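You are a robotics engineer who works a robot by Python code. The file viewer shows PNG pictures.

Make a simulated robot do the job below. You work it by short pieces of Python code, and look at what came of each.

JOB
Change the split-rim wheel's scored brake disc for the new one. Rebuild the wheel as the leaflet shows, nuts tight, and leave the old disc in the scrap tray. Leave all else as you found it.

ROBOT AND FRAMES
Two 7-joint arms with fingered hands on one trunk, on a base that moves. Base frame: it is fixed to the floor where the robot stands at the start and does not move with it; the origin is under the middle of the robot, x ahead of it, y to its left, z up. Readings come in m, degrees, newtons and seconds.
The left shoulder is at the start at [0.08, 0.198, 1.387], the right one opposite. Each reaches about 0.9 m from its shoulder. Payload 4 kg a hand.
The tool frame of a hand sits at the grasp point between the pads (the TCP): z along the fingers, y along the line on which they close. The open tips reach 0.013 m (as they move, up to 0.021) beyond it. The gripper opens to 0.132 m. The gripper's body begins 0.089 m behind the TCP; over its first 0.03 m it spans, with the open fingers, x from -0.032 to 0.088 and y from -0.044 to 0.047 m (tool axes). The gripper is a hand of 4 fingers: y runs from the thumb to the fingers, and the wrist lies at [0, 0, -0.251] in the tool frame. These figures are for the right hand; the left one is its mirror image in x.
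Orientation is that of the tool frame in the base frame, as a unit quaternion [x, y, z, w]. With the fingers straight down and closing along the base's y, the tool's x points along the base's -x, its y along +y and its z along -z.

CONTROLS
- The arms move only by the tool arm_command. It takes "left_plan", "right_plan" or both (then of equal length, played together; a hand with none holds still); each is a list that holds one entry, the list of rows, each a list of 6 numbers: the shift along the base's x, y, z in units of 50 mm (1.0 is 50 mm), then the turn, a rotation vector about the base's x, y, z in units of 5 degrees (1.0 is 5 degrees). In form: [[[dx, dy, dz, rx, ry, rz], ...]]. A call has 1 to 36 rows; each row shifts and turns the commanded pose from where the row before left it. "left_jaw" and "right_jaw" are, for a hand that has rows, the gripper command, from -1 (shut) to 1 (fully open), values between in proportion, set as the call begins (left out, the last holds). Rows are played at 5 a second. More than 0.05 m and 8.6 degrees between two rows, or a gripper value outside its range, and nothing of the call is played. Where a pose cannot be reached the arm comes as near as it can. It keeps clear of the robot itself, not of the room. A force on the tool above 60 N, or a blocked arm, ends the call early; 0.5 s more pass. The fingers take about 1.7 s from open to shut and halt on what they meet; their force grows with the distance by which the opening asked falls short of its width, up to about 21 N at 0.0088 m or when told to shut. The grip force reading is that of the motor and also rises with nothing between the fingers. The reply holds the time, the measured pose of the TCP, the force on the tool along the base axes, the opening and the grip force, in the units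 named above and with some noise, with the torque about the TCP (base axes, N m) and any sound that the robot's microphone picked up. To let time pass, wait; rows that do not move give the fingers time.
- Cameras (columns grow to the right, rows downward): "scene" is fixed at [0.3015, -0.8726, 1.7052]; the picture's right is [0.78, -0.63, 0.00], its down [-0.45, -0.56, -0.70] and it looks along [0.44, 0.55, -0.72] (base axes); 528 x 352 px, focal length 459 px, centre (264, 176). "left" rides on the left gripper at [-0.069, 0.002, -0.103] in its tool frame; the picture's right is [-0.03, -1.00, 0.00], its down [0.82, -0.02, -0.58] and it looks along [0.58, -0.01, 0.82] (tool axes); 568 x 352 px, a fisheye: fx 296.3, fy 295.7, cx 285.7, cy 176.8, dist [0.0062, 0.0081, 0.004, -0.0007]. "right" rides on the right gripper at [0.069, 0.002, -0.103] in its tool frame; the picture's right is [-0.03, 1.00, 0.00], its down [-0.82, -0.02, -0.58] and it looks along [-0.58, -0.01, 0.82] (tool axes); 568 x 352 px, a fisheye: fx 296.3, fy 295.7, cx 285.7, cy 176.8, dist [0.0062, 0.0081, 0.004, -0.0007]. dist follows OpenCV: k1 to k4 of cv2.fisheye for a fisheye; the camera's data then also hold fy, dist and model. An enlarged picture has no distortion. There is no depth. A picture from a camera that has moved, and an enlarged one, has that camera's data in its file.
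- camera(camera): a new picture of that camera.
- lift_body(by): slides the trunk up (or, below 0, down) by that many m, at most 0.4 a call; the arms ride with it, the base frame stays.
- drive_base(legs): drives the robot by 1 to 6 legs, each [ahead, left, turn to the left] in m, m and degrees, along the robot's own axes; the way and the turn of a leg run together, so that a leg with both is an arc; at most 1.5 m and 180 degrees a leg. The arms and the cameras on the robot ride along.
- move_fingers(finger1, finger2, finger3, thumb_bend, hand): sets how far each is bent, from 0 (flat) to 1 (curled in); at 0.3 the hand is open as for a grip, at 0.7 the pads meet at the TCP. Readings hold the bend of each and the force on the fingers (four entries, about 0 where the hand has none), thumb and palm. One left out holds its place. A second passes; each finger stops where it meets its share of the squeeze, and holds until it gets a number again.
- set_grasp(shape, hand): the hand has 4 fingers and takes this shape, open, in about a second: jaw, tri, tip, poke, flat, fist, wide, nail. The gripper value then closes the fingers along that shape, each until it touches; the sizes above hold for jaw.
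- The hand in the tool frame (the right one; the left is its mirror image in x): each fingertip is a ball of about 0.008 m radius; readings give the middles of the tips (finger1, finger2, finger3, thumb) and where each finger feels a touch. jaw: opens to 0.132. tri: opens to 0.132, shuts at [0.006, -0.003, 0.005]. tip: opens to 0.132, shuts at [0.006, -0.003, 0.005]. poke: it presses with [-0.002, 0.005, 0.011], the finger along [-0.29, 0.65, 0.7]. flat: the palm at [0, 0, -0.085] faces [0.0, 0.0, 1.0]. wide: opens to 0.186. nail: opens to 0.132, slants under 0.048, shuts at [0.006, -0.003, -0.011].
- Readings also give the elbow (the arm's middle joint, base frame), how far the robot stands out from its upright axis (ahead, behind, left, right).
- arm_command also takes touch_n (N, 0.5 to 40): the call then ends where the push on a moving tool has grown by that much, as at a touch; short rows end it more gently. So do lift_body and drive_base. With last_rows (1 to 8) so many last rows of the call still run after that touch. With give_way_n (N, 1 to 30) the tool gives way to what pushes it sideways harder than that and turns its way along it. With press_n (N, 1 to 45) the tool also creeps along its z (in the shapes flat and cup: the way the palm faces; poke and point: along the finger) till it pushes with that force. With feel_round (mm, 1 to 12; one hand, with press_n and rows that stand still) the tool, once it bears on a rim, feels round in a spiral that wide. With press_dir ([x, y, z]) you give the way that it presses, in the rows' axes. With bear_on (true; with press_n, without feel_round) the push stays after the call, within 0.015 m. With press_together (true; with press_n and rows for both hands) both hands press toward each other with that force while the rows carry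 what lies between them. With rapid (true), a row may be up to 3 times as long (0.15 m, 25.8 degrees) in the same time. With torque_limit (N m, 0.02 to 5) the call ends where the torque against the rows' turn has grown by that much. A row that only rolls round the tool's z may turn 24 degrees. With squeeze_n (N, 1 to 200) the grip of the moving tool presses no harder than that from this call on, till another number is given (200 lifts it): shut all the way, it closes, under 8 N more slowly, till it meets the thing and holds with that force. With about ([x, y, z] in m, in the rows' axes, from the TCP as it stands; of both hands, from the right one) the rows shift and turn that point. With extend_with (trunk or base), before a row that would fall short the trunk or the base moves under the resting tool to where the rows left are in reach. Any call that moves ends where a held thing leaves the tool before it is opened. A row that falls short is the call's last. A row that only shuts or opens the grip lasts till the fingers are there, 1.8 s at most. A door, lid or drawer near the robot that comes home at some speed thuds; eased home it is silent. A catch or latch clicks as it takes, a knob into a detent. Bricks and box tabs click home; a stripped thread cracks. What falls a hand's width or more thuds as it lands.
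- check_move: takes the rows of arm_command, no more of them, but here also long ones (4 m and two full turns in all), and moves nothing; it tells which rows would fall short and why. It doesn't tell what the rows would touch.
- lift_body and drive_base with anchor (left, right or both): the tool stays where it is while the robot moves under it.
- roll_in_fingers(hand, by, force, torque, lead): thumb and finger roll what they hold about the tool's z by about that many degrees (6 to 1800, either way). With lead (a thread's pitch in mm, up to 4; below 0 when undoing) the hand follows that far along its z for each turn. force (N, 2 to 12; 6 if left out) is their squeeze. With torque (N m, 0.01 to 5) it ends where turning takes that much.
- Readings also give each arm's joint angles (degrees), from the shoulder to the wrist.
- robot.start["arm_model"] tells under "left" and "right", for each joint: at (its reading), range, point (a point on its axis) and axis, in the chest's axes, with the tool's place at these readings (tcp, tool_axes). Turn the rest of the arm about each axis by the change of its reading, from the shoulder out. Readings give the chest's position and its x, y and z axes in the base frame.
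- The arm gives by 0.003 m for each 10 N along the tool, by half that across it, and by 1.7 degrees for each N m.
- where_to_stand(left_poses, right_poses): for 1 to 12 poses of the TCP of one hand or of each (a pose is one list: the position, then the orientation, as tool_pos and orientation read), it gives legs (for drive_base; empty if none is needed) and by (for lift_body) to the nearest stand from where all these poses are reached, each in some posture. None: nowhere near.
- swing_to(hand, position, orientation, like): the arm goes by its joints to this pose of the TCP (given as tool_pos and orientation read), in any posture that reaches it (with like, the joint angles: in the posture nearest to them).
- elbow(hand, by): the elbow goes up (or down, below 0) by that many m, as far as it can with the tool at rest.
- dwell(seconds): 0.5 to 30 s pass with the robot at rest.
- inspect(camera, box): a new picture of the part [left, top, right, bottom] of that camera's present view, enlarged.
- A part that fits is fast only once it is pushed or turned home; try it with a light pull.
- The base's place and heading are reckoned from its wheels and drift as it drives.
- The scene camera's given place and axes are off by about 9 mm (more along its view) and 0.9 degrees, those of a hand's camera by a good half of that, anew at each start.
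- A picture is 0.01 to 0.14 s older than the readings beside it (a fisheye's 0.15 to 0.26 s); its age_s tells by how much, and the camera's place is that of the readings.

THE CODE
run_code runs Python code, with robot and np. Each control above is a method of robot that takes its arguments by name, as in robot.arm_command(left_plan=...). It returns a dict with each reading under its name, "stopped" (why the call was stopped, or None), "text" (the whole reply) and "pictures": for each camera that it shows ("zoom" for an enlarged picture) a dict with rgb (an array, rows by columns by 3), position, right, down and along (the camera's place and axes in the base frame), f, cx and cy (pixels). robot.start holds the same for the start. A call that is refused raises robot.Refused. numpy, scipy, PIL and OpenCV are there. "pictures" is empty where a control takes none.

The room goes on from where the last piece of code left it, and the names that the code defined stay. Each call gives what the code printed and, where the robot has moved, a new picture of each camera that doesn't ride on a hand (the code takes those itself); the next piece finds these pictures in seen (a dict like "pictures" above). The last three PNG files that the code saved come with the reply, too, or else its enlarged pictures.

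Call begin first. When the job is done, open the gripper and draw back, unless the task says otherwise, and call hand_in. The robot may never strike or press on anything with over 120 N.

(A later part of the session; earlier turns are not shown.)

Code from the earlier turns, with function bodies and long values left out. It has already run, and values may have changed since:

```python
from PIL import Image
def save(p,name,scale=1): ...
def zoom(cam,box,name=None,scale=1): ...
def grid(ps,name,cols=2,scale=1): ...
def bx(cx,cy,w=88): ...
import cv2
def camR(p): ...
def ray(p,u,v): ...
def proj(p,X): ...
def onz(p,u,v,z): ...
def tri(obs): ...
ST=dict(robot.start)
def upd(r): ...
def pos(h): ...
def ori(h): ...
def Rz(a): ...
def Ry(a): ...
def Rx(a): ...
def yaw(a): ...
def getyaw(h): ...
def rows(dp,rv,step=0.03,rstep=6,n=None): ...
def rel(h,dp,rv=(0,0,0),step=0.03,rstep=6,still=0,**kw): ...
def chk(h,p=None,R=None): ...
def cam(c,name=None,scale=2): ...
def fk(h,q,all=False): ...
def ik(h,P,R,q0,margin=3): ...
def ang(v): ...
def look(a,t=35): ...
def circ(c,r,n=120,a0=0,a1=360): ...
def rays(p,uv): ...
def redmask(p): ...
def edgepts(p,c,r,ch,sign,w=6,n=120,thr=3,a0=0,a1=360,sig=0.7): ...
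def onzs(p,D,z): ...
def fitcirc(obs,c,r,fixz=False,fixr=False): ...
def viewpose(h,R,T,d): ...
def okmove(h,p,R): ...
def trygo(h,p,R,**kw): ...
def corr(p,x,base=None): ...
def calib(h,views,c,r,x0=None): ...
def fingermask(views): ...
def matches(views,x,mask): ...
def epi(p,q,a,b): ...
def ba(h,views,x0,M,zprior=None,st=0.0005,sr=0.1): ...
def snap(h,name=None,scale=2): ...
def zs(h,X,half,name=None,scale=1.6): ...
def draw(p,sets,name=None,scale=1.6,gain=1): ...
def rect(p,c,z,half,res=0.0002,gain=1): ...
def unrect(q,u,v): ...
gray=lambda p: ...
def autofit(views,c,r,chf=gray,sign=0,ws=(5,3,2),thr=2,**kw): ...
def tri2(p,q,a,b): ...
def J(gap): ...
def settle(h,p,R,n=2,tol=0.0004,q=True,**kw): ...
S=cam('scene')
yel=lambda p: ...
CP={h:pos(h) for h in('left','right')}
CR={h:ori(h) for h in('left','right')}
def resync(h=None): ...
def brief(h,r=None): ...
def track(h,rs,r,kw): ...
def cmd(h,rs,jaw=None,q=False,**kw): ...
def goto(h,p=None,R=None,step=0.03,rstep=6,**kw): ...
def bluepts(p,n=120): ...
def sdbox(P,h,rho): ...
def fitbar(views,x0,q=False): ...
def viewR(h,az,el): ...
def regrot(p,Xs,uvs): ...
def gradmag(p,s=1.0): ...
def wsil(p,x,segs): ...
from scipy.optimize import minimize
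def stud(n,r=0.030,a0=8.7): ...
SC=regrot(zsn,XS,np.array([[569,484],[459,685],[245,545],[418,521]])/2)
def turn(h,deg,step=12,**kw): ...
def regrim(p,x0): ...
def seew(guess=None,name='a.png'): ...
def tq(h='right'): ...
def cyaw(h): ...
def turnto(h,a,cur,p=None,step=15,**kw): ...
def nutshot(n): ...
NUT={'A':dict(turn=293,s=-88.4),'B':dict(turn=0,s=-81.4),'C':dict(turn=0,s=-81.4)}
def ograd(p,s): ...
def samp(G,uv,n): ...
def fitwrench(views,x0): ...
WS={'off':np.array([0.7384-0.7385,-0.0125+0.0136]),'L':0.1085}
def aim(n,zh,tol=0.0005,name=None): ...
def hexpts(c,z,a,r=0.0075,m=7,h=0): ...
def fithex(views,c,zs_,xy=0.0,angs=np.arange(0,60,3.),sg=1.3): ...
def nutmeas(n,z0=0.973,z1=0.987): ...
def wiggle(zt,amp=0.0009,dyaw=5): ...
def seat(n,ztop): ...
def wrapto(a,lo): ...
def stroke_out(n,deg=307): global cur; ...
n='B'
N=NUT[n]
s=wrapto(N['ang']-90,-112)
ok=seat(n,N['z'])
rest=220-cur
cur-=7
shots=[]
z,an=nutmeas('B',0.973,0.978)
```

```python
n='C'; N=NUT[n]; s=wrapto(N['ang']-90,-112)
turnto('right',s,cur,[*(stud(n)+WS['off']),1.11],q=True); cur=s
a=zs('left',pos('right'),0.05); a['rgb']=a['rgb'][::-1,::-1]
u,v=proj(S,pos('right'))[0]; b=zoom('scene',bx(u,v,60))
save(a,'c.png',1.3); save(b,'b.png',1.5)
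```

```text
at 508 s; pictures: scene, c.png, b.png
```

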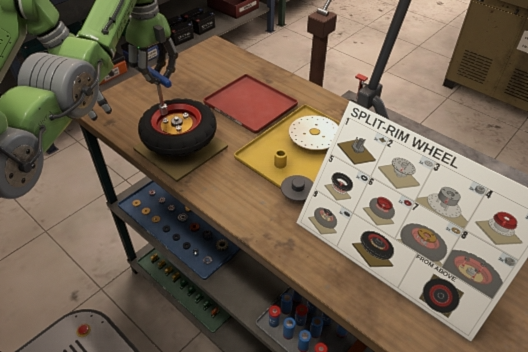

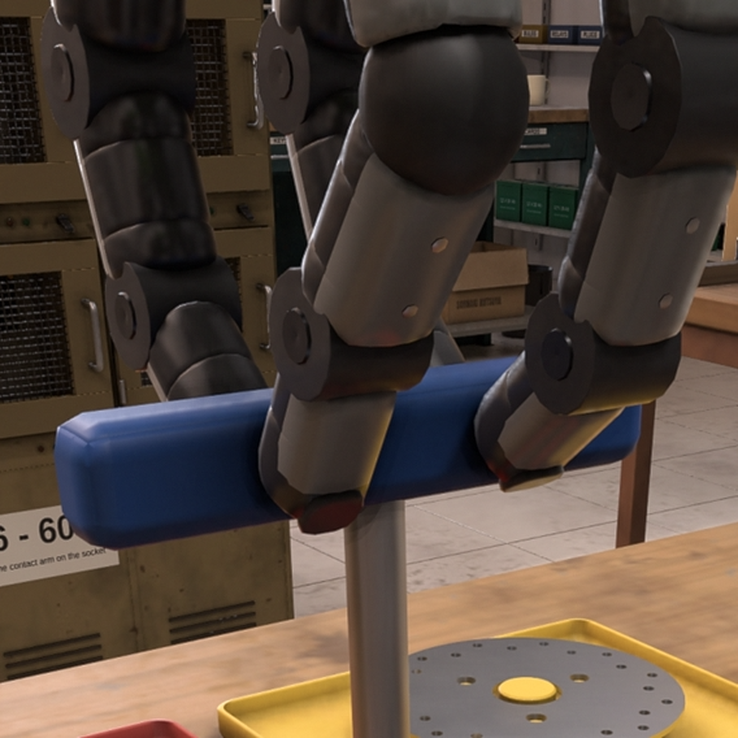

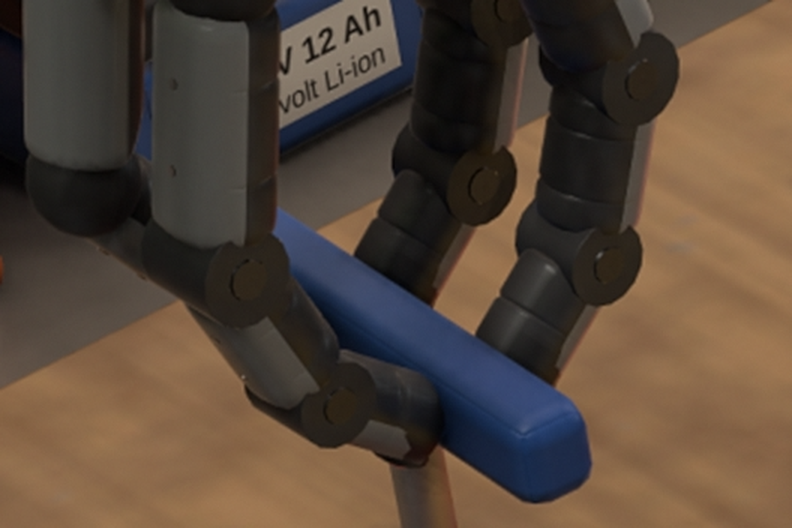

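```python
x=seew(name=None); WS['L']=CP['right'][2]-x[2]; print(x,WS['L'])
def aim(n,zh,tol=0.0005,name=None):
    for i in range(3):
        g=np.r_[CP['right'][:2]-WS['off'],CP['right'][2]-WS['L'],0,0]
        x=seew(g,name=name); e=stud(n)-x[:2]
        WS['off']=CP['right'][:2]-x[:2]; WS['tilt']=x[3:]
        print('  aim',np.round(e*1000,1),'z',round(x[2],4),'tilt',np.round(np.degrees(x[3:]),1),'L',round(CP['right'][2]-x[2],4))
        rel('right',[*e,0],q=True,still=1)
        if np.linalg.norm(e)<0.0016: break
shots=[]
for i in range(6):
    if not stroke_out('C') and i>0: break
grid(shots,'a.png',cols=3)
```

```text
[0.6896 0.0059 1.0009 0.0034 0.0129] 0.10902239115133905
  aim [-0.6  0.3] z 0.9837 tilt [0.3 1. ] L 0.1086
r p=[0.6891 0.0078 1.082 ] yaw=-81.4 z=[ 0.    -0.003] F=[-0.1, -1.2, -1.5] M=[-0.08, 0.03, 0.01] gap=0.0086 ff=[20.4, 19.8, 18.2, 22.1] | stopped in row 7 (right hand): the force on the tool changed by as much as was asked
yaw=-134.4 z=1.0798 M=[0.04, -0.06, 0.0] F=[0.76, -0.16, -1.56] tipsy=[ 14.6  13.8 -12.5 -10.4] ff=[20.9, 19.8, 18.6, 0.1, 22.2, 0.1]
C turn 300 z 0.9755 ang 9.3 expected 8.7
  aim [-0.9  1. ] z 0.9835 tilt [-0.2  1.2] L 0.1091
r p=[0.6894 0.0094 1.0859] yaw=-80.4 z=[ 0.002 -0.001] F=[-0.4, -0.4, -1.3] M=[-0.03, -0.05, -0.01] gap=0.0086 ff=[20.7, 19.9, 18.3, 22.4] | stopped in row 6 (right hand): the force on the tool changed by as much as was asked
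yaw=-133.2 z=1.0800 M=[-0.03, 0.03, -0.02] F=[0.76, -0.16, -1.56] tipsy=[ 14.6  13.4 -11.9  -9.5] ff=[21.5, 19.0, 18.5, 0.1, 21.7, 0.0]
C turn 600 z 0.977 ang 8.8 expected 9.3
  aim [ 1.1 -2.4] z 0.9812 tilt [0.7 0.4] L 0.1112
  aim [ 0.  -0.8] z 0.9799 tilt [0.8 0.2] L 0.1124
r p=[0.6923 0.0058 1.0885] yaw=-81.1 z=[ 0.    -0.003] F=[-0.3, -0.5, 0.4] M=[-0.02, 0.02, 0.02] gap=0.0087 ff=[20.6, 19.6, 18.1, 22.2] | stopped in row 5 (right hand): the force on the tool changed by as much as was asked
yaw=-133.8 z=1.0809 M=[0.16, -0.05, -0.01] F=[0.76, -0.16, -1.56] tipsy=[ 14.6  12.7 -12.2  -9.9] ff=[20.6, 19.1, 19.2, 0.0, 21.1, 0.0]
C turn 900 z 0.9775 ang 10.0 expected 8.8
  aim [-0.7  2.6] z 0.9806 tilt [0.4 0.9] L 0.1117
  aim [1.3 0.3] z 0.9813 tilt [1.2 0.2] L 0.1109
yaw=-133.0 z=1.0803 M=[-0.02, 0.07, -0.02] F=[0.76, -0.16, -1.56] tipsy=[ 14.6  13.3 -11.9 -10.3] ff=[19.8, 19.4, 18.6, 0.0, 21.0, 0.0]
C turn 1200 z 0.9785 ang 9.9 expected 10.0
  aim [-0.  -0.7] z 0.9812 tilt [0.6 1. ] L 0.111
r p=[0.6913 0.0099 1.09  ] yaw=-80.0 z=[-0.     0.006] F=[-1.1, -0.1, -0.7] M=[-0.02, 0.01, -0.02] gap=0.0085 ff=[20.2, 19.5, 18.4, 21.4] | stopped in row 3 (right hand): the force on the tool changed by as much as was asked
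yaw=-133.2 z=1.0816 M=[0.07, 0.01, -0.01] F=[0.76, -0.16, -1.56] tipsy=[ 14.6  13.3 -11.9 -10.3] ff=[20.1, 19.4, 18.2, 0.0, 21.4, 0.1]
C turn 1500 z 0.9794 ang 6.2 expected 9.9
  aim [-0.8 -0.4] z 0.9817 tilt [0.4 0.6] L 0.1107
yaw=-136.3 z=1.0836 M=[0.02, 0.02, -0.02] F=[0.76, -0.16, -1.56] tipsy=[ 14.6  13.3 -11.9 -10.3] ff=[20.1, 19.5, 18.3, 0.0, 21.3, 0.0]
C turn 1800 z 0.9792 ang 3.1 expected 6.2
at 627 s; pictures: scene, b.png, a.png
```

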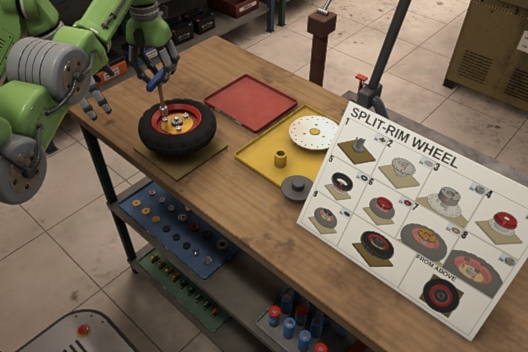

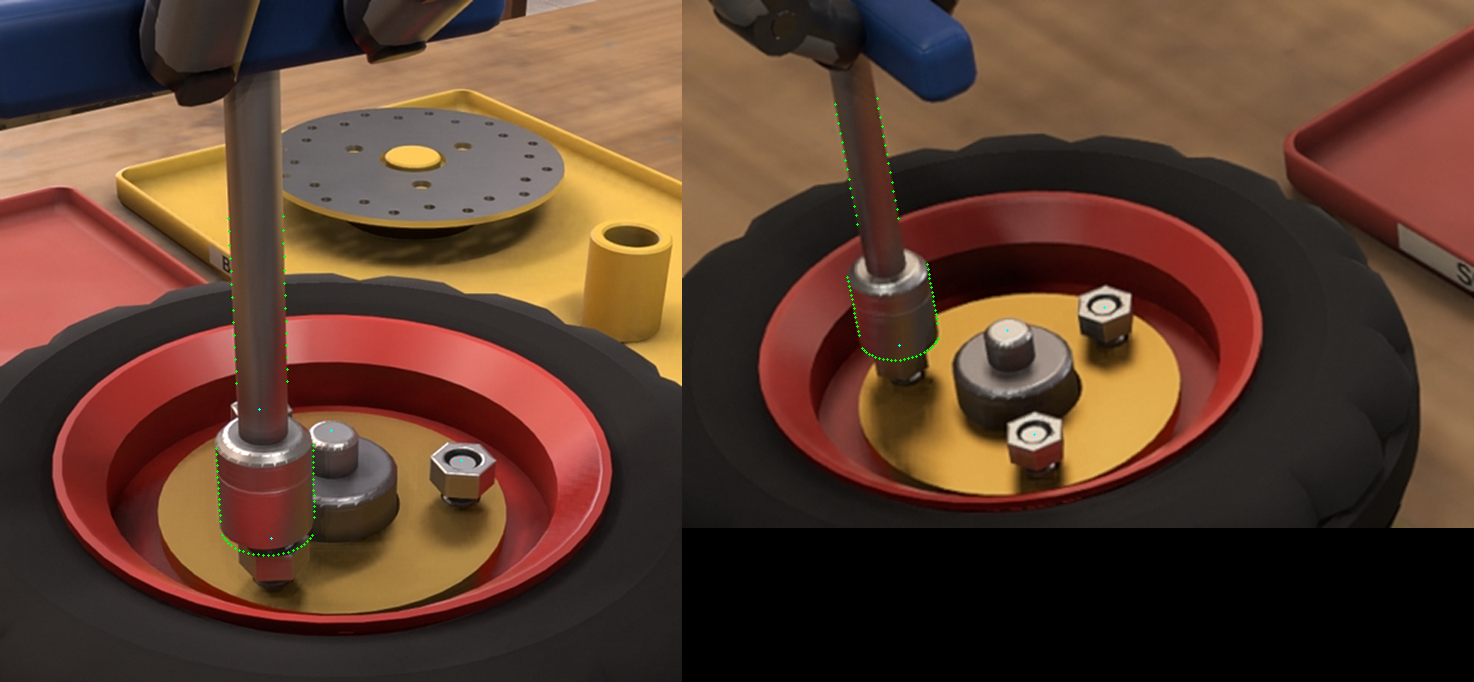

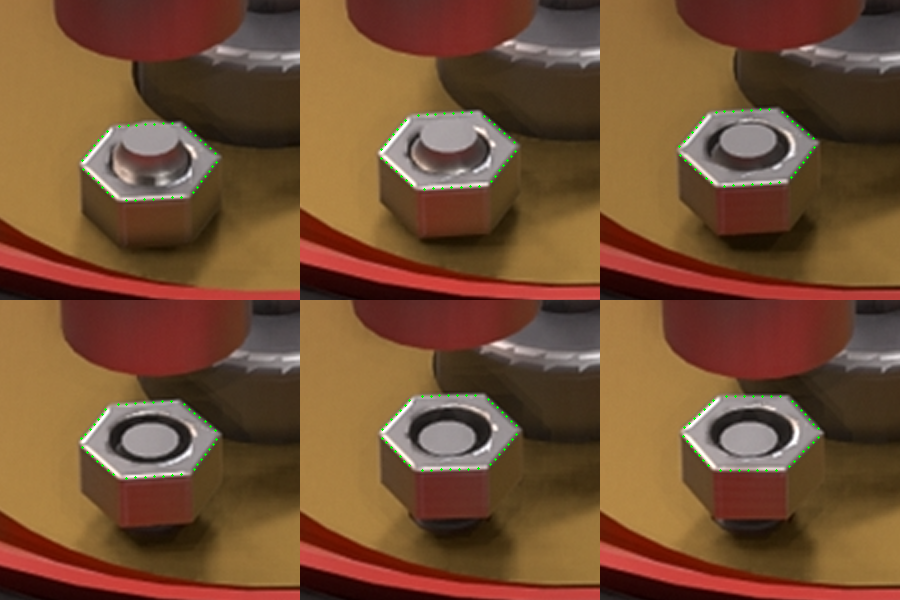

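```python
turnto('right',98.6,cur,[*stud('A'),1.115],q=True,still=2); cur=98.6
x=seew(name=None); off=(CP['right'][:2]+pos('right')[:2])/2-x[:2]; print(x,off)
HOLD=np.array([0.8777,-0.2292])
goto('right',[*(HOLD+off),1.115],yaw(98.6),q=True)
goto('right',[*(HOLD+off),1.042],yaw(98.6),still=2)
a=zs('left',[*HOLD,0.94],0.04); a['rgb']=a['rgb'][::-1,::-1]
b=zoom('scene',bx(280,148,50))
save(a,'a.png',1.3);save(b,'b.png',1.5)
```

```text
[ 0.7384 -0.0122  1.0016 -0.007  -0.0199] [0.0012 0.001 ]
r p=[ 0.8789 -0.2301  1.0415] yaw=98.8 z=[0. 0.] F=[0.2, -0.4, -1.0] M=[0.03, 0.03, 0.0] gap=0.0087 ff=[20.1, 19.8, 17.5, 22.4] Fm=[0.19, -0.1, -1.43]
at 634 s; pictures: scene, a.png, b.png
```

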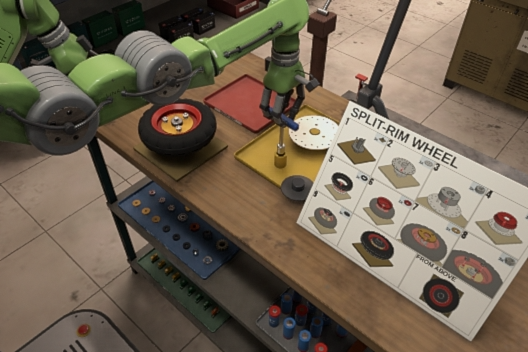

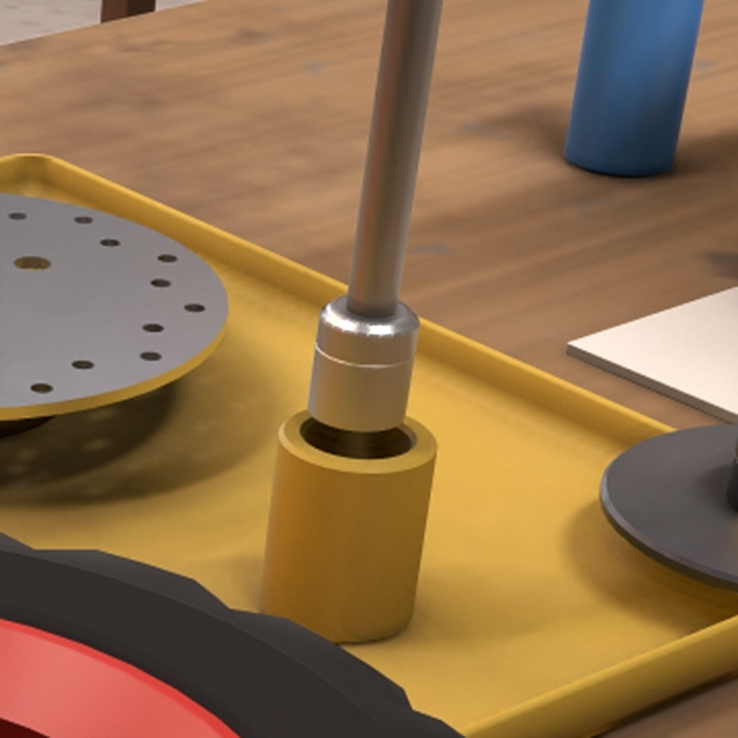

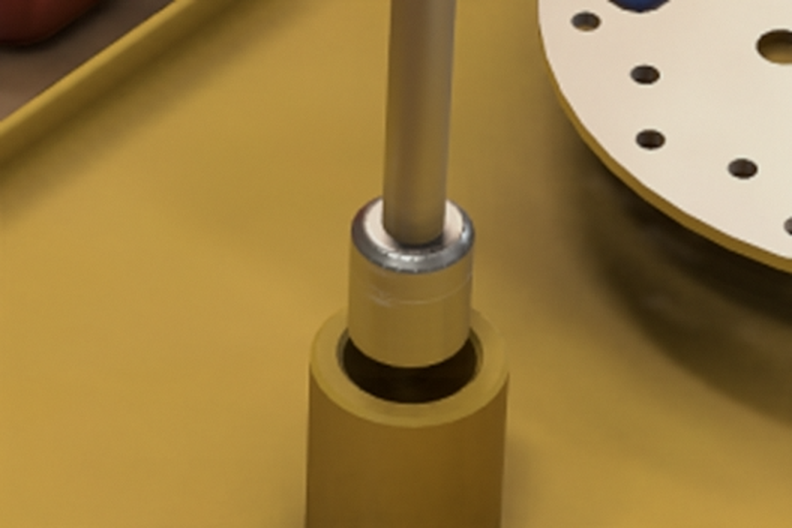

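```python
r=rel('right',[0,0,0.992-CP['right'][2]],step=0.003,touch_n=2.5)
if pos('right')[2]<0.999:
    r=cmd('right',[[0]*6]*5,jaw=J(0.055))
    if max(ST['right_finger forces'])<0.6:
        rel('right',[0,0,0.06],step=0.015,still=1)
zoom('scene',[240,100,340,205],'a.png',1.6)
```

```text
r p=[ 0.878  -0.2271  1.0345] yaw=98.8 z=[0. 0.] F=[-0.6, -0.2, 1.1] M=[-0.03, 0.03, 0.04] gap=0.0087 ff=[20.4, 20.0, 17.6, 22.6] | stopped in row 4 (right hand): the force on the tool changed by as much as was asked
at 636 s; pictures: scene, a.png
```

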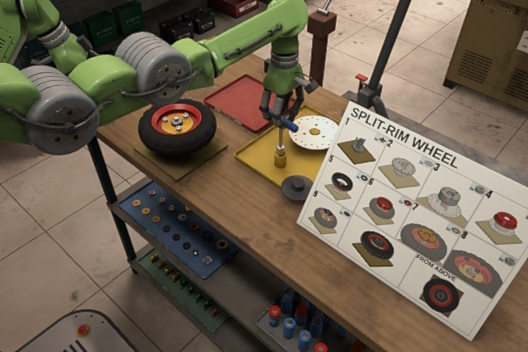

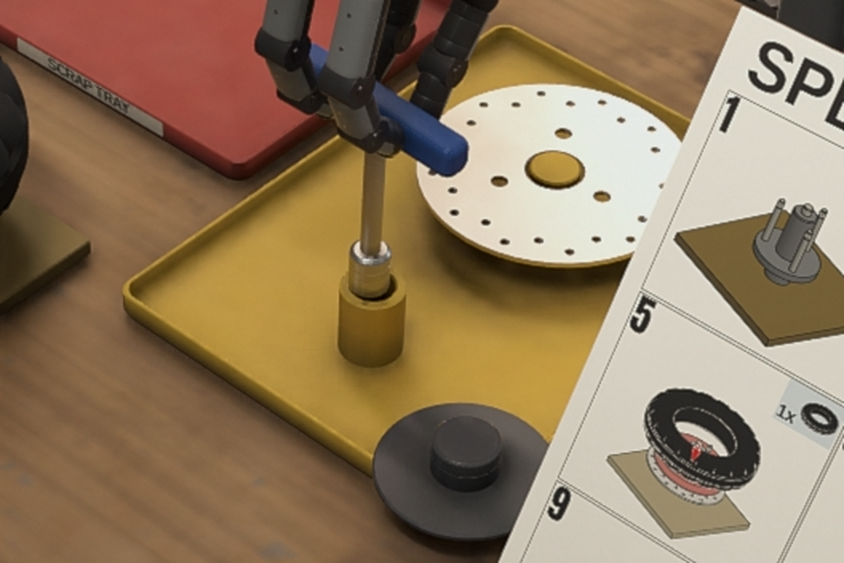

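```python
rel('right',[0,-0.0015,0.003],still=2)
a=zs('left',[*HOLD,0.94],0.04); a['rgb']=a['rgb'][::-1,::-1]
b=zoom('scene',bx(280,148,50))
save(a,'a.png',1.0);save(b,'b.png',1.2)
r=rel('right',[0,0,0.992-CP['right'][2]],step=0.002,touch_n=2.5)
```

```text
r p=[ 0.8798 -0.2295  1.0389] yaw=98.8 z=[0. 0.] F=[0.6, 0.7, -1.1] M=[-0.04, -0.02, -0.03] gap=0.0087 ff=[20.3, 19.9, 17.6, 22.6] Fm=[-0.06, 0.29, -1.25]
r p=[ 0.879  -0.2293  0.9958] yaw=98.8 z=[-0.003 -0.   ] F=[-0.6, 0.1, -0.2] M=[-0.03, 0.08, -0.01] gap=0.0086 ff=[21.1, 19.2, 18.2, 21.6] | stopped in row 23 (right hand): the force on the tool changed by as much as was asked
at 642 s; pictures: scene, a.png, b.png
```

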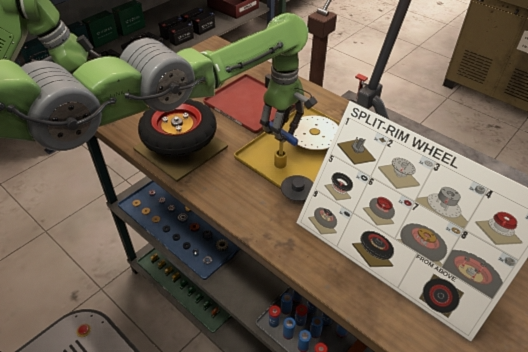

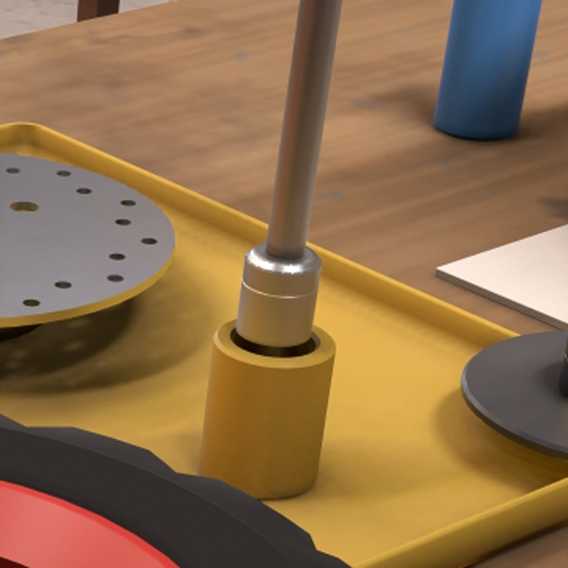

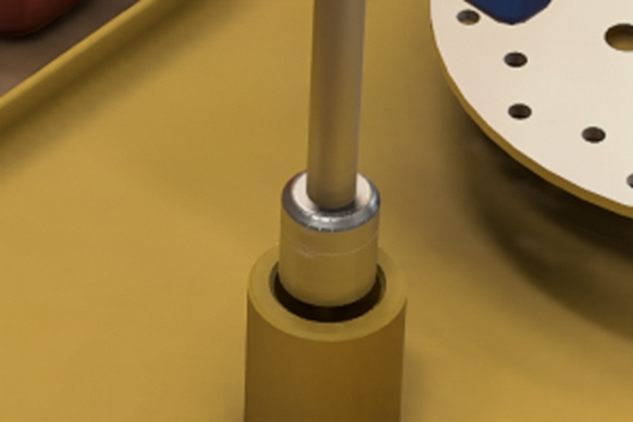

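```python
r=cmd('right',[[0]*6]*5,jaw=J(0.055))
assert max(ST['right_finger forces'])<0.6
rel('right',[0,0,0.07],step=0.015,still=1)
goto('right',[0.72,-0.2,1.06],yaw(60),q=True)
def mf(h,**kw):
    r=upd(robot.move_fingers(hand=h,**kw)); print(kw,np.round(np.array(r[h+'_fingertips'])*1000,1).tolist(),r[h+'_bend'],r[h+'_finger forces'],r['stopped']); return r
ims=[]
def sideshot():
    u,v=proj(corr(S,SC),pos('right')+[0,0,0.03])[0]; ims.append(zoom('scene',bx(u,v,110)))
upd(robot.set_grasp(shape='tip',hand='right')); cmd('right',[[0]*6]*2,jaw=J(0.024),q=True); print(ST['right_fingertips'],ST['right_bend']); sideshot()
mf('right',finger2=0,finger3=0); sideshot()
mf('right',finger2=1,finger3=0.3); sideshot()
mf('right',finger2=1,finger3=1); sideshot()
grid(ims,'a.png',scale=1.3)
```

```text
r p=[ 0.8787 -0.2293  0.9961] yaw=98.8 z=[0. 0.] F=[0.3, -0.6, -1.0] M=[-0.01, 0.01, 0.01] gap=0.0548 ff=[0.0, 0.1, 0.0, 0.0] Fm=[0.12, -0.02, 0.15]
r p=[ 0.8784 -0.2281  1.0654] yaw=98.8 z=[0. 0.] F=[-0.1, -0.1, 0.2] M=[0.01, -0.02, -0.02] gap=0.0548 ff=[0.0, 0.1, 0.0, 0.1]
[[0.0173, 0.02, 0.0054], [-0.018, 0.0198, 0.005], [-0.0179, -0.0211, 0.0045], [0.0194, -0.0205, 0.0057]] [0.63, 0.63, 0.63, 0.63]
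{'finger2': 0, 'finger3': 0} [[17.3, 20.0, 5.4], [-18.0, 62.6, 5.0], [-17.7, -64.5, 4.6], [19.4, -20.5, 5.7]] [0.63, 0.37, 0.36, 0.63] [0.0, 0.1, 0.0, 0.0, 0.0, 0.0] None
{'finger2': 1, 'finger3': 0.3} [[17.3, 20.0, 5.4], [-18.6, 22.5, 4.2], [-18.5, -73.9, 5.3], [19.4, -20.5, 5.7]] [0.63, 0.62, 0.3, 0.63] [0.1, 0.0, 0.1, 0.0, 0.1, 0.0] None
{'finger2': 1, 'finger3': 1} [[17.3, 20.0, 5.4], [-18.1, -20.4, -20.3], [-18.5, -31.8, 10.7], [19.4, -20.5, 5.7]] [0.63, 0.88, 0.55, 0.63] [0.1, 0.0, 0.0, 0.0, 0.0, 0.0] None
at 656 s; pictures: scene, a.png
```

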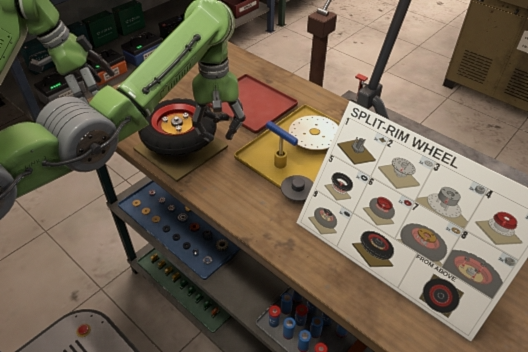

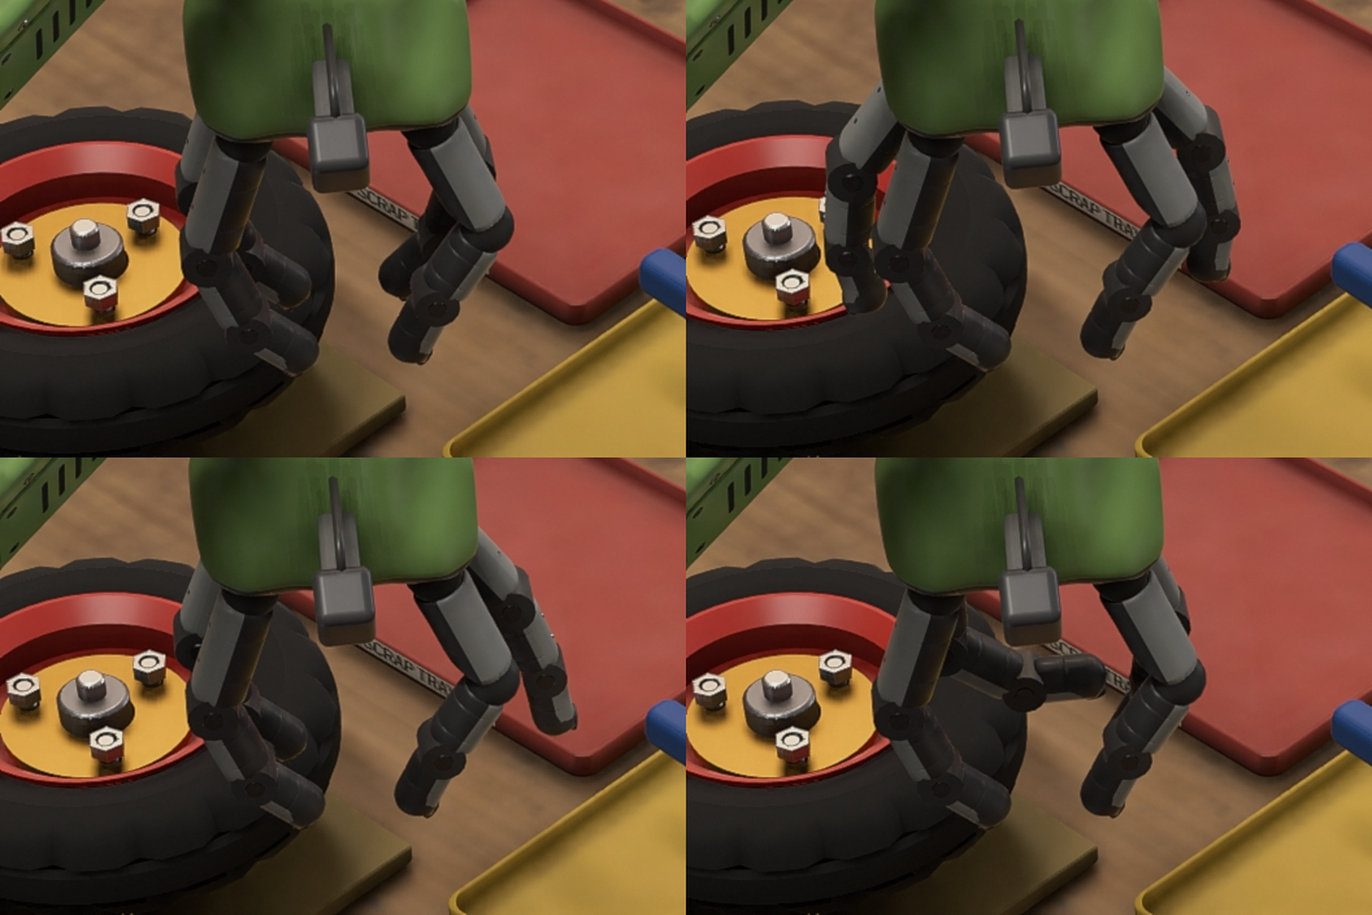

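```python
upd(robot.set_grasp(shape='tip',hand='right')); upd(robot.dwell(seconds=1))
lp=snap('left')['position']; T=np.array([0.74,-0.06,1.07])
az=np.degrees(np.arctan2(*(T-lp)[[1,0]])); print(lp,az)
goto('right',T,yaw(az),still=2)
def sideplane(p,h,x0,half=0.06,res=0.0002,zc=-0.02):
    n=int(2*half/res); s=(np.arange(n)+.5)*res-half
    Zg,Yg=np.meshgrid(s+zc,-s,indexing='ij')
    P=pos(h)+ori(h).apply(np.stack([np.full(n*n,x0),Yg.ravel(),Zg.ravel()],1))
    uv=proj(p,P)-.5
    im=cv2.remap(p['rgb'].astype(np.uint8),uv[:,0].reshape(n,n).astype(np.float32),uv[:,1].reshape(n,n).astype(np.float32),cv2.INTER_CUBIC)
    im=np.clip((im/255.)**0.7*255,0,255).astype(np.uint8)
    for t in np.arange(-0.08,0.061,0.01):
        v=int((t-zc+half)/res); cv2.line(im,(0,v),(n,v),(0,255,0) if abs(t)<1e-6 else (0,120,0),1)
        u=int((t+half)/res); cv2.line(im,(u,0),(u,n),(0,255,0) if abs(t)<1e-6 else (0,120,0),1)
    return {'rgb':im}
ims=[]
for sh,g in [('tip',0.024),('tip',0.012),('nail',0.024),('nail',0.012)]:
    if ST['right_shape']!=sh: upd(robot.set_grasp(shape=sh,hand='right'))
    cmd('right',[[0]*6]*8,jaw=J(g),q=True); print(sh,g,ST['right_fingertips'],ST['right_bend'])
    ims.append(sideplane(zs('left',pos('right')+[0,0,0.02],0.075),'right',0.018))
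grid(ims,'a.png',scale=1.1)
```

```text
[0.4698 0.1033 1.1586] -31.14402502685261
r p=[ 0.7393 -0.0621  1.071 ] yaw=-31.1 z=[-0.005 -0.003] F=[-0.6, -0.5, 0.3] M=[-0.01, 0.0, 0.01] gap=0.1321 ff=[0.1, 0.0, 0.0, 0.0] Fm=[0.1, 0.28, -0.06]
tip 0.024 [[0.0183, 0.0207, 0.0047], [-0.0179, 0.0207, 0.0051], [-0.0178, -0.0206, 0.0052], [0.0189, -0.0199, 0.0051]] [0.63, 0.63, 0.63, 0.62]
tip 0.012 [[0.0177, 0.0143, 0.0048], [-0.0178, 0.0144, 0.0049], [-0.0178, -0.0128, 0.0049], [0.0191, -0.014, 0.0051]] [0.67, 0.66, 0.67, 0.67]
nail 0.024 [[0.0176, 0.0199, -0.0106], [-0.0181, 0.02, -0.0114], [-0.0179, -0.0201, -0.0105], [0.019, -0.0205, -0.0102]] [0.68, 0.68, 0.68, 0.52]
nail 0.012 [[0.019, 0.0141, -0.0106], [-0.018, 0.0132, -0.0116], [-0.0175, -0.0139, -0.0106], [0.0189, -0.0145, -0.0104]] [0.72, 0.72, 0.72, 0.57]
at 674 s; pictures: scene, a.png
```

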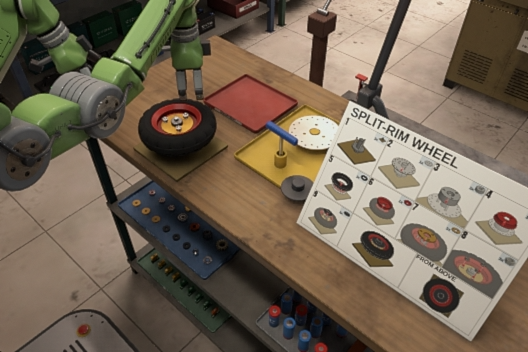

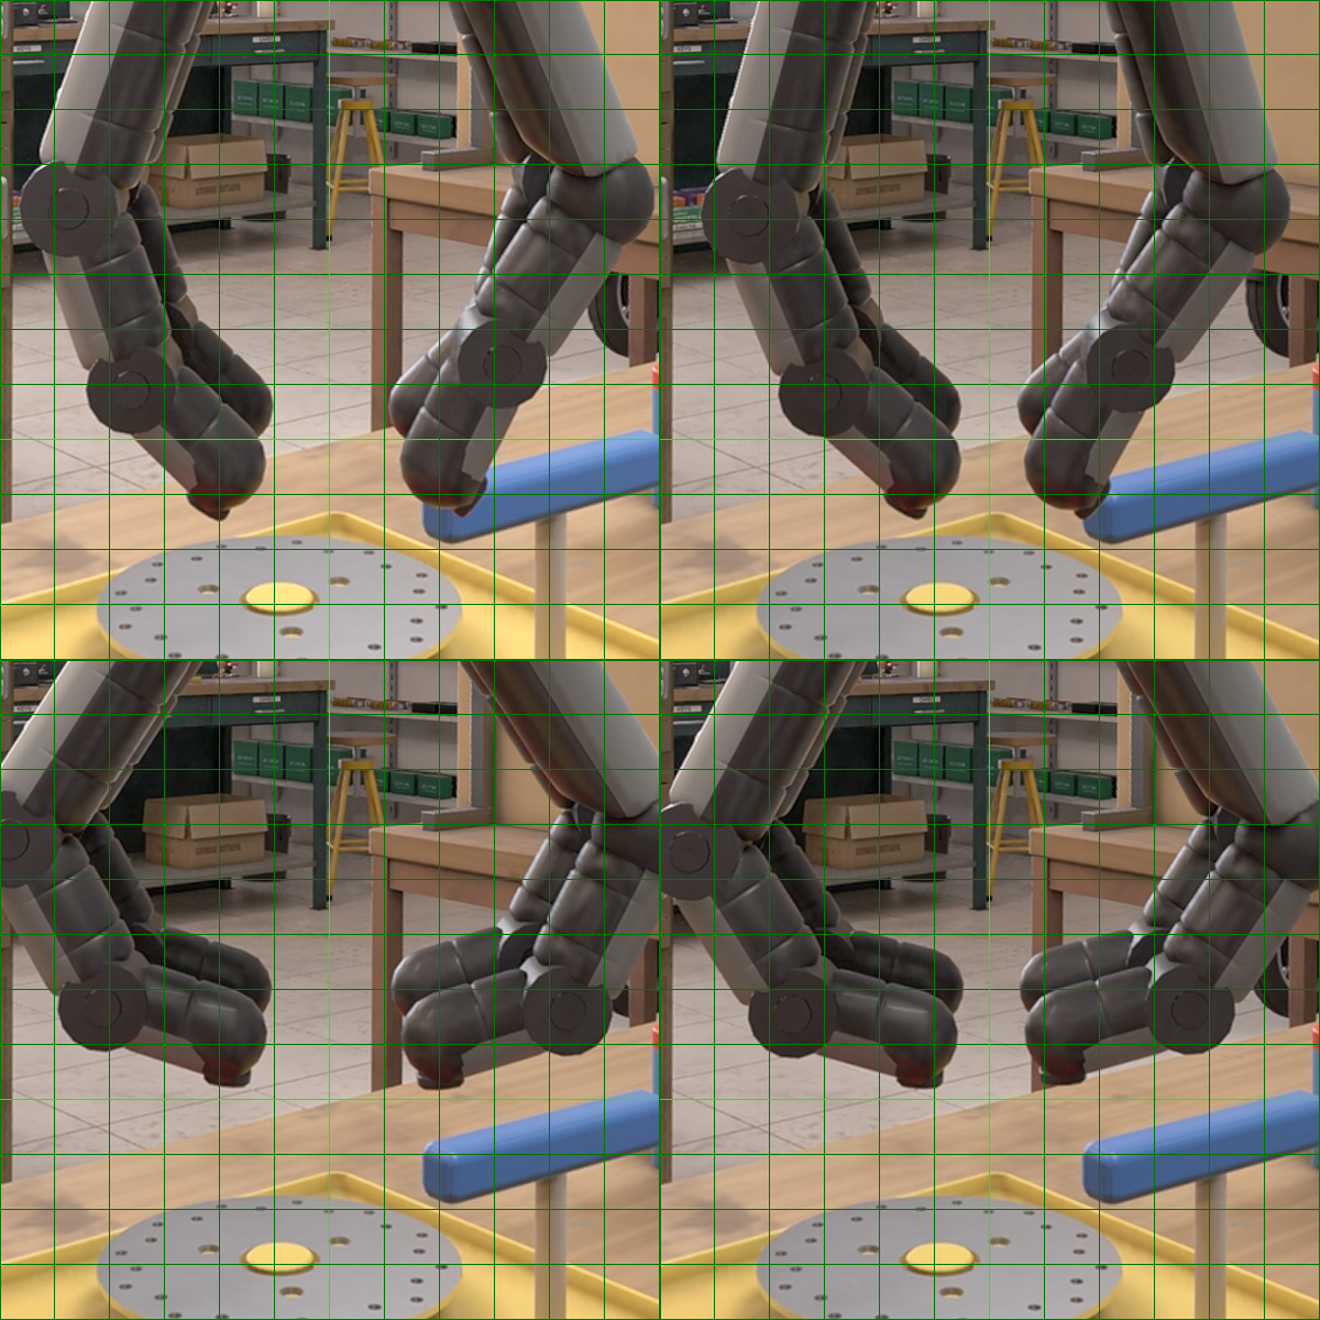

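```python
upd(robot.set_grasp(shape='tip',hand='right'))
cmd('right',[[0]*6]*6,jaw=J(0.021),q=True,squeeze_n=6)
mf('right',finger2=0,finger3=0); upd(robot.dwell(seconds=1.5)); print(ST['right_fingertips'],ST['right_bend'])
cur=-31.1
def pinchpt(h='right'):
    f=np.array(ST[h+'_fingertips']); return (f[0]+f[3])/2
PP=np.array([0.0185,0,0.005])
def tcp_for(X,R,off=PP): return np.array(X)-R.apply(off)
ya=175.2
turnto('right',ya,cur,tcp_for([*stud('A'),1.03],yaw(ya)),still=2); cur=ya
goto('right',tcp_for([*stud('A'),0.997],yaw(ya)),yaw(ya),still=2,step=0.01,touch_n=3)
def views2(X,half=0.05,name='a.png'):
    a=zs('right',X,half*0.7); b=zs('left',X,half); b['rgb']=b['rgb'][::-1,::-1]
    u,v=proj(corr(S,SC),X)[0]; c=zoom('scene',bx(u,v,66))
    I=np.zeros((568,568*2+528,3),np.uint8); I[:,:568]=a['rgb'];I[:,568:1136]=b['rgb'];I[:352,1136:]=c['rgb']; Image.fromarray(I).save(name)
    return a
views2([*stud('A'),0.985]);
```

```text
{'finger2': 0, 'finger3': 0} [[18.7, 18.1, 5.1], [-18.5, 32.9, 8.3], [-17.7, -33.1, 8.5], [18.7, -18.4, 6.4]] [0.64, 0.54, 0.54, 0.64] [0.0, 0.0, 0.0, 0.0, 0.0, 0.1] None
[[0.0187, 0.0181, 0.0051], [-0.0181, 0.0553, 0.0085], [-0.0178, -0.0544, 0.0079], [0.0187, -0.0184, 0.0064]] [0.64, 0.41, 0.41, 0.64]
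r p=[ 0.7192 -0.0092  1.0351] yaw=175.1 z=[-0.002  0.   ] F=[0.8, 0.5, 0.3] M=[-0.04, 0.0, -0.01] gap=0.0217 ff=[0.1, 0.0, 0.0, 0.0] Fm=[0.01, -0.08, 0.12]
r p=[ 0.7212 -0.0074  1.0005] yaw=175.1 z=[-0.002  0.   ] F=[-0.5, -0.1, 0.4] M=[0.0, -0.01, -0.04] gap=0.0217 ff=[0.1, 0.0, 0.0, 0.1] Fm=[0.44, -0.12, -0.3]
at 688 s; pictures: scene, a.png
```

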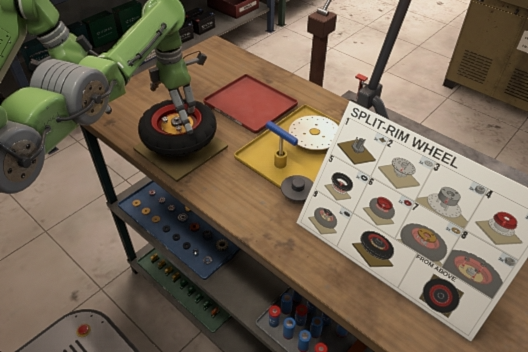

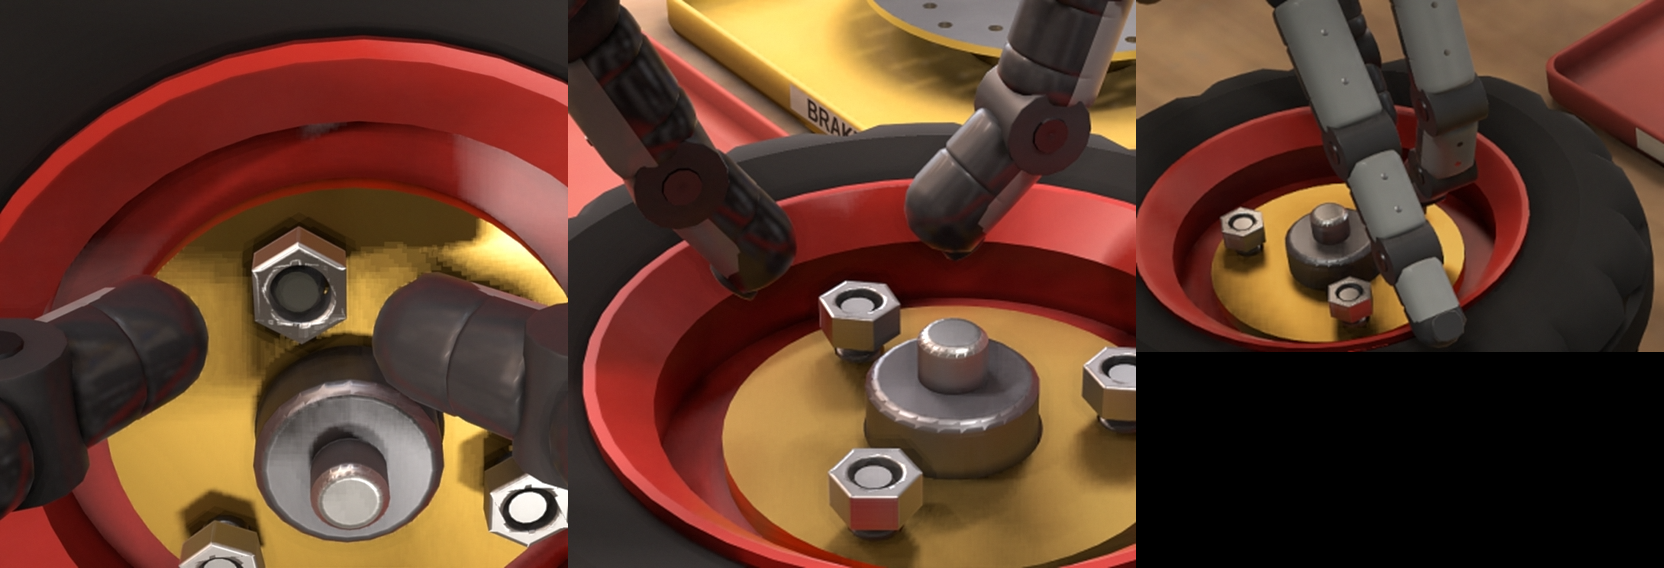

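```python
print(ST['right_fingertips'],ST['right_bend'])
upd(robot.dwell(seconds=3)); print(ST['right_fingertips'],ST['right_bend'])
mf('right',finger2=0,finger3=0); upd(robot.dwell(seconds=3)); print(ST['right_fingertips'],ST['right_bend'])
```

```text
[[0.0187, 0.0181, 0.0051], [-0.0171, 0.102, -0.0117], [-0.0182, -0.1027, -0.0129], [0.0186, -0.0179, 0.005]] [0.64, 0.0, 0.0, 0.64]
[[0.0187, 0.0181, 0.0051], [-0.0171, 0.102, -0.0117], [-0.0182, -0.1027, -0.0129], [0.0186, -0.0179, 0.005]] [0.64, 0.0, 0.0, 0.64]
{'finger2': 0, 'finger3': 0} [[18.7, 18.1, 5.1], [-17.1, 102.0, -11.7], [-18.2, -102.7, -12.9], [18.6, -17.9, 5.0]] [0.64, 0.0, 0.0, 0.64] [0.0, 0.0, 0.1, 0.0, 0.1, 0.0] None
[[0.0187, 0.0181, 0.0051], [-0.0171, 0.102, -0.0117], [-0.0182, -0.1027, -0.0129], [0.0186, -0.0179, 0.005]] [0.64, 0.0, 0.0, 0.64]
at 695 s; pictures: scene
```

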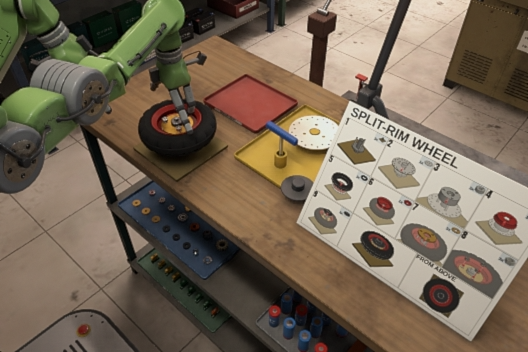

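```python
def seehex(h,c,z,xy=0.003):
    a=zs(h,[*c[:2],z],0.03)
    zz,an,cc,f=fithex_fixz([a],c,z,xy)
    return cc,an,a,f
def fithex_fixz(views,c,z,xy=0.003,sg=2.0):
    G=[ograd(p,sg) for p in views]
    def cost(y):
        P,T=hexpts(np.array(c[:2])+y[1:3]*0.001,z,y[0]*5,r=0.0073,m=5); s=0
        for p,g in zip(views,G):
            uv=proj(p,P); t=proj(p,P+T*0.01)-uv; t/=np.linalg.norm(t,axis=1)[:,None]
            s-=np.sqrt(samp(g,uv-.5,np.stack([t[:,1],-t[:,0]],1))).mean()
        return s
    o=np.arange(-xy,xy+1e-9,0.0006)*1000
    cands=sorted([np.array([a/5,i,j]) for a in np.arange(0,60,7.5) for i in o for j in o],key=cost)[:4]
    r=min([minimize(cost,s,method='Nelder-Mead',options=dict(initial_simplex=np.vstack([s,s+np.eye(3)*.3]),xatol=.03,fatol=1e-4,maxfev=120)) for s in cands],key=lambda r:r.fun)
    y=r.x; return z,(y[0]*5)%60,np.array(c[:2])+y[1:3]*.001,r.fun
def world(h,t): return pos(h)+ori(h).apply(t)
cc,an,a,f=seehex('right',stud('A'),0.980); e=cc-world('right',pinchpt())[:2]; print(cc,an,e)
draw(a,[hexpts(cc,0.98,an)[0]],'b.png',1)
r=rel('right',[*e,0],q=True)
r=rel('right',[0,0,0.9862-CP['right'][2]],step=0.002,touch_n=2,still=2)
views2([*stud('A'),0.985]);
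```

```text
[ 0.7414 -0.013 ] 55.83508376014932 [ 0.0017 -0.004 ]
r p=[ 0.7223 -0.012   0.9872] yaw=175.1 z=[-0.002  0.   ] F=[0.0, -0.1, -0.4] M=[-0.02, -0.02, -0.01] gap=0.0217 ff=[0.1, 0.0, 0.0, 0.0] Fm=[0.15, 0.58, 0.15]
at 698 s; pictures: scene, b.png, a.png
```

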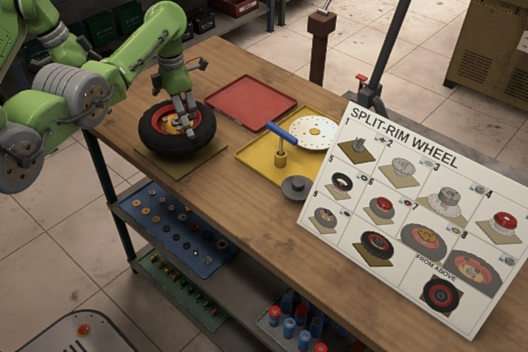

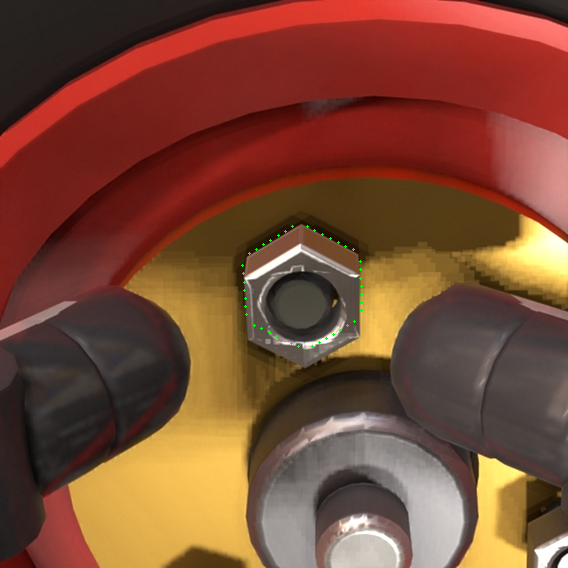

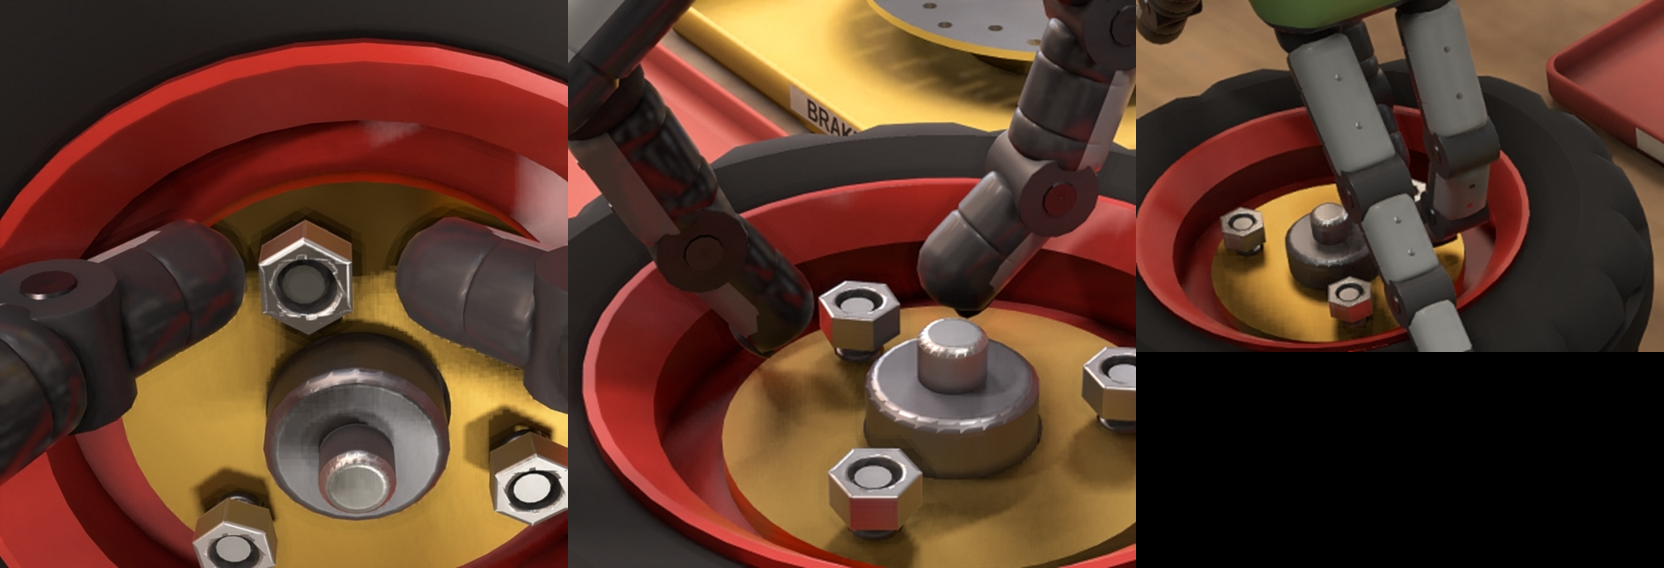

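```python
rel('right',[-0.0014,0.0016,-0.0005],q=True,still=1)
mf('right',finger1=0.72,thumb_bend=0.72); upd(robot.dwell(seconds=1)); print(ST['right_fingertips'],ST['right_bend'],ST['right_finger forces'])
views2([*stud('A'),0.985],name='b.png');
for i in range(3):
    r=rel('right',[0,0,0.003],step=0.001,still=2,touch_n=3)
    if r['stopped']: break
views2([*stud('A'),0.985]);
```

```text
{'finger1': 0.72, 'thumb_bend': 0.72} [[18.1, 14.6, 5.8], [-17.7, 103.1, -11.8], [-18.2, -102.7, -12.9], [18.0, -10.5, 3.9]] [0.66, 0.0, 0.0, 0.68] [1.6, 0.1, 0.0, 0.0, 4.4, 0.0] None
[[0.0181, 0.0146, 0.0058], [-0.0177, 0.1031, -0.0118], [-0.0182, -0.1027, -0.0129], [0.0176, -0.0115, 0.0043]] [0.66, 0.0, 0.0, 0.68] [1.7, 0.0, 0.1, 0.0, 4.7, 0.1]
r p=[ 0.7213 -0.0099  0.989 ] yaw=175.3 z=[0.002 0.002] F=[0.5, 2.1, 0.8] M=[0.04, 0.01, 0.01] gap=0.0034 ff=[0.2, 0.0, 0.1, 2.1] Fm=[0.5, 1.23, 1.26] | stopped in row 5 (right hand): the held thing left the tool; the commanded pose is now the measured one
at 702 s; pictures: scene, b.png, a.png
```

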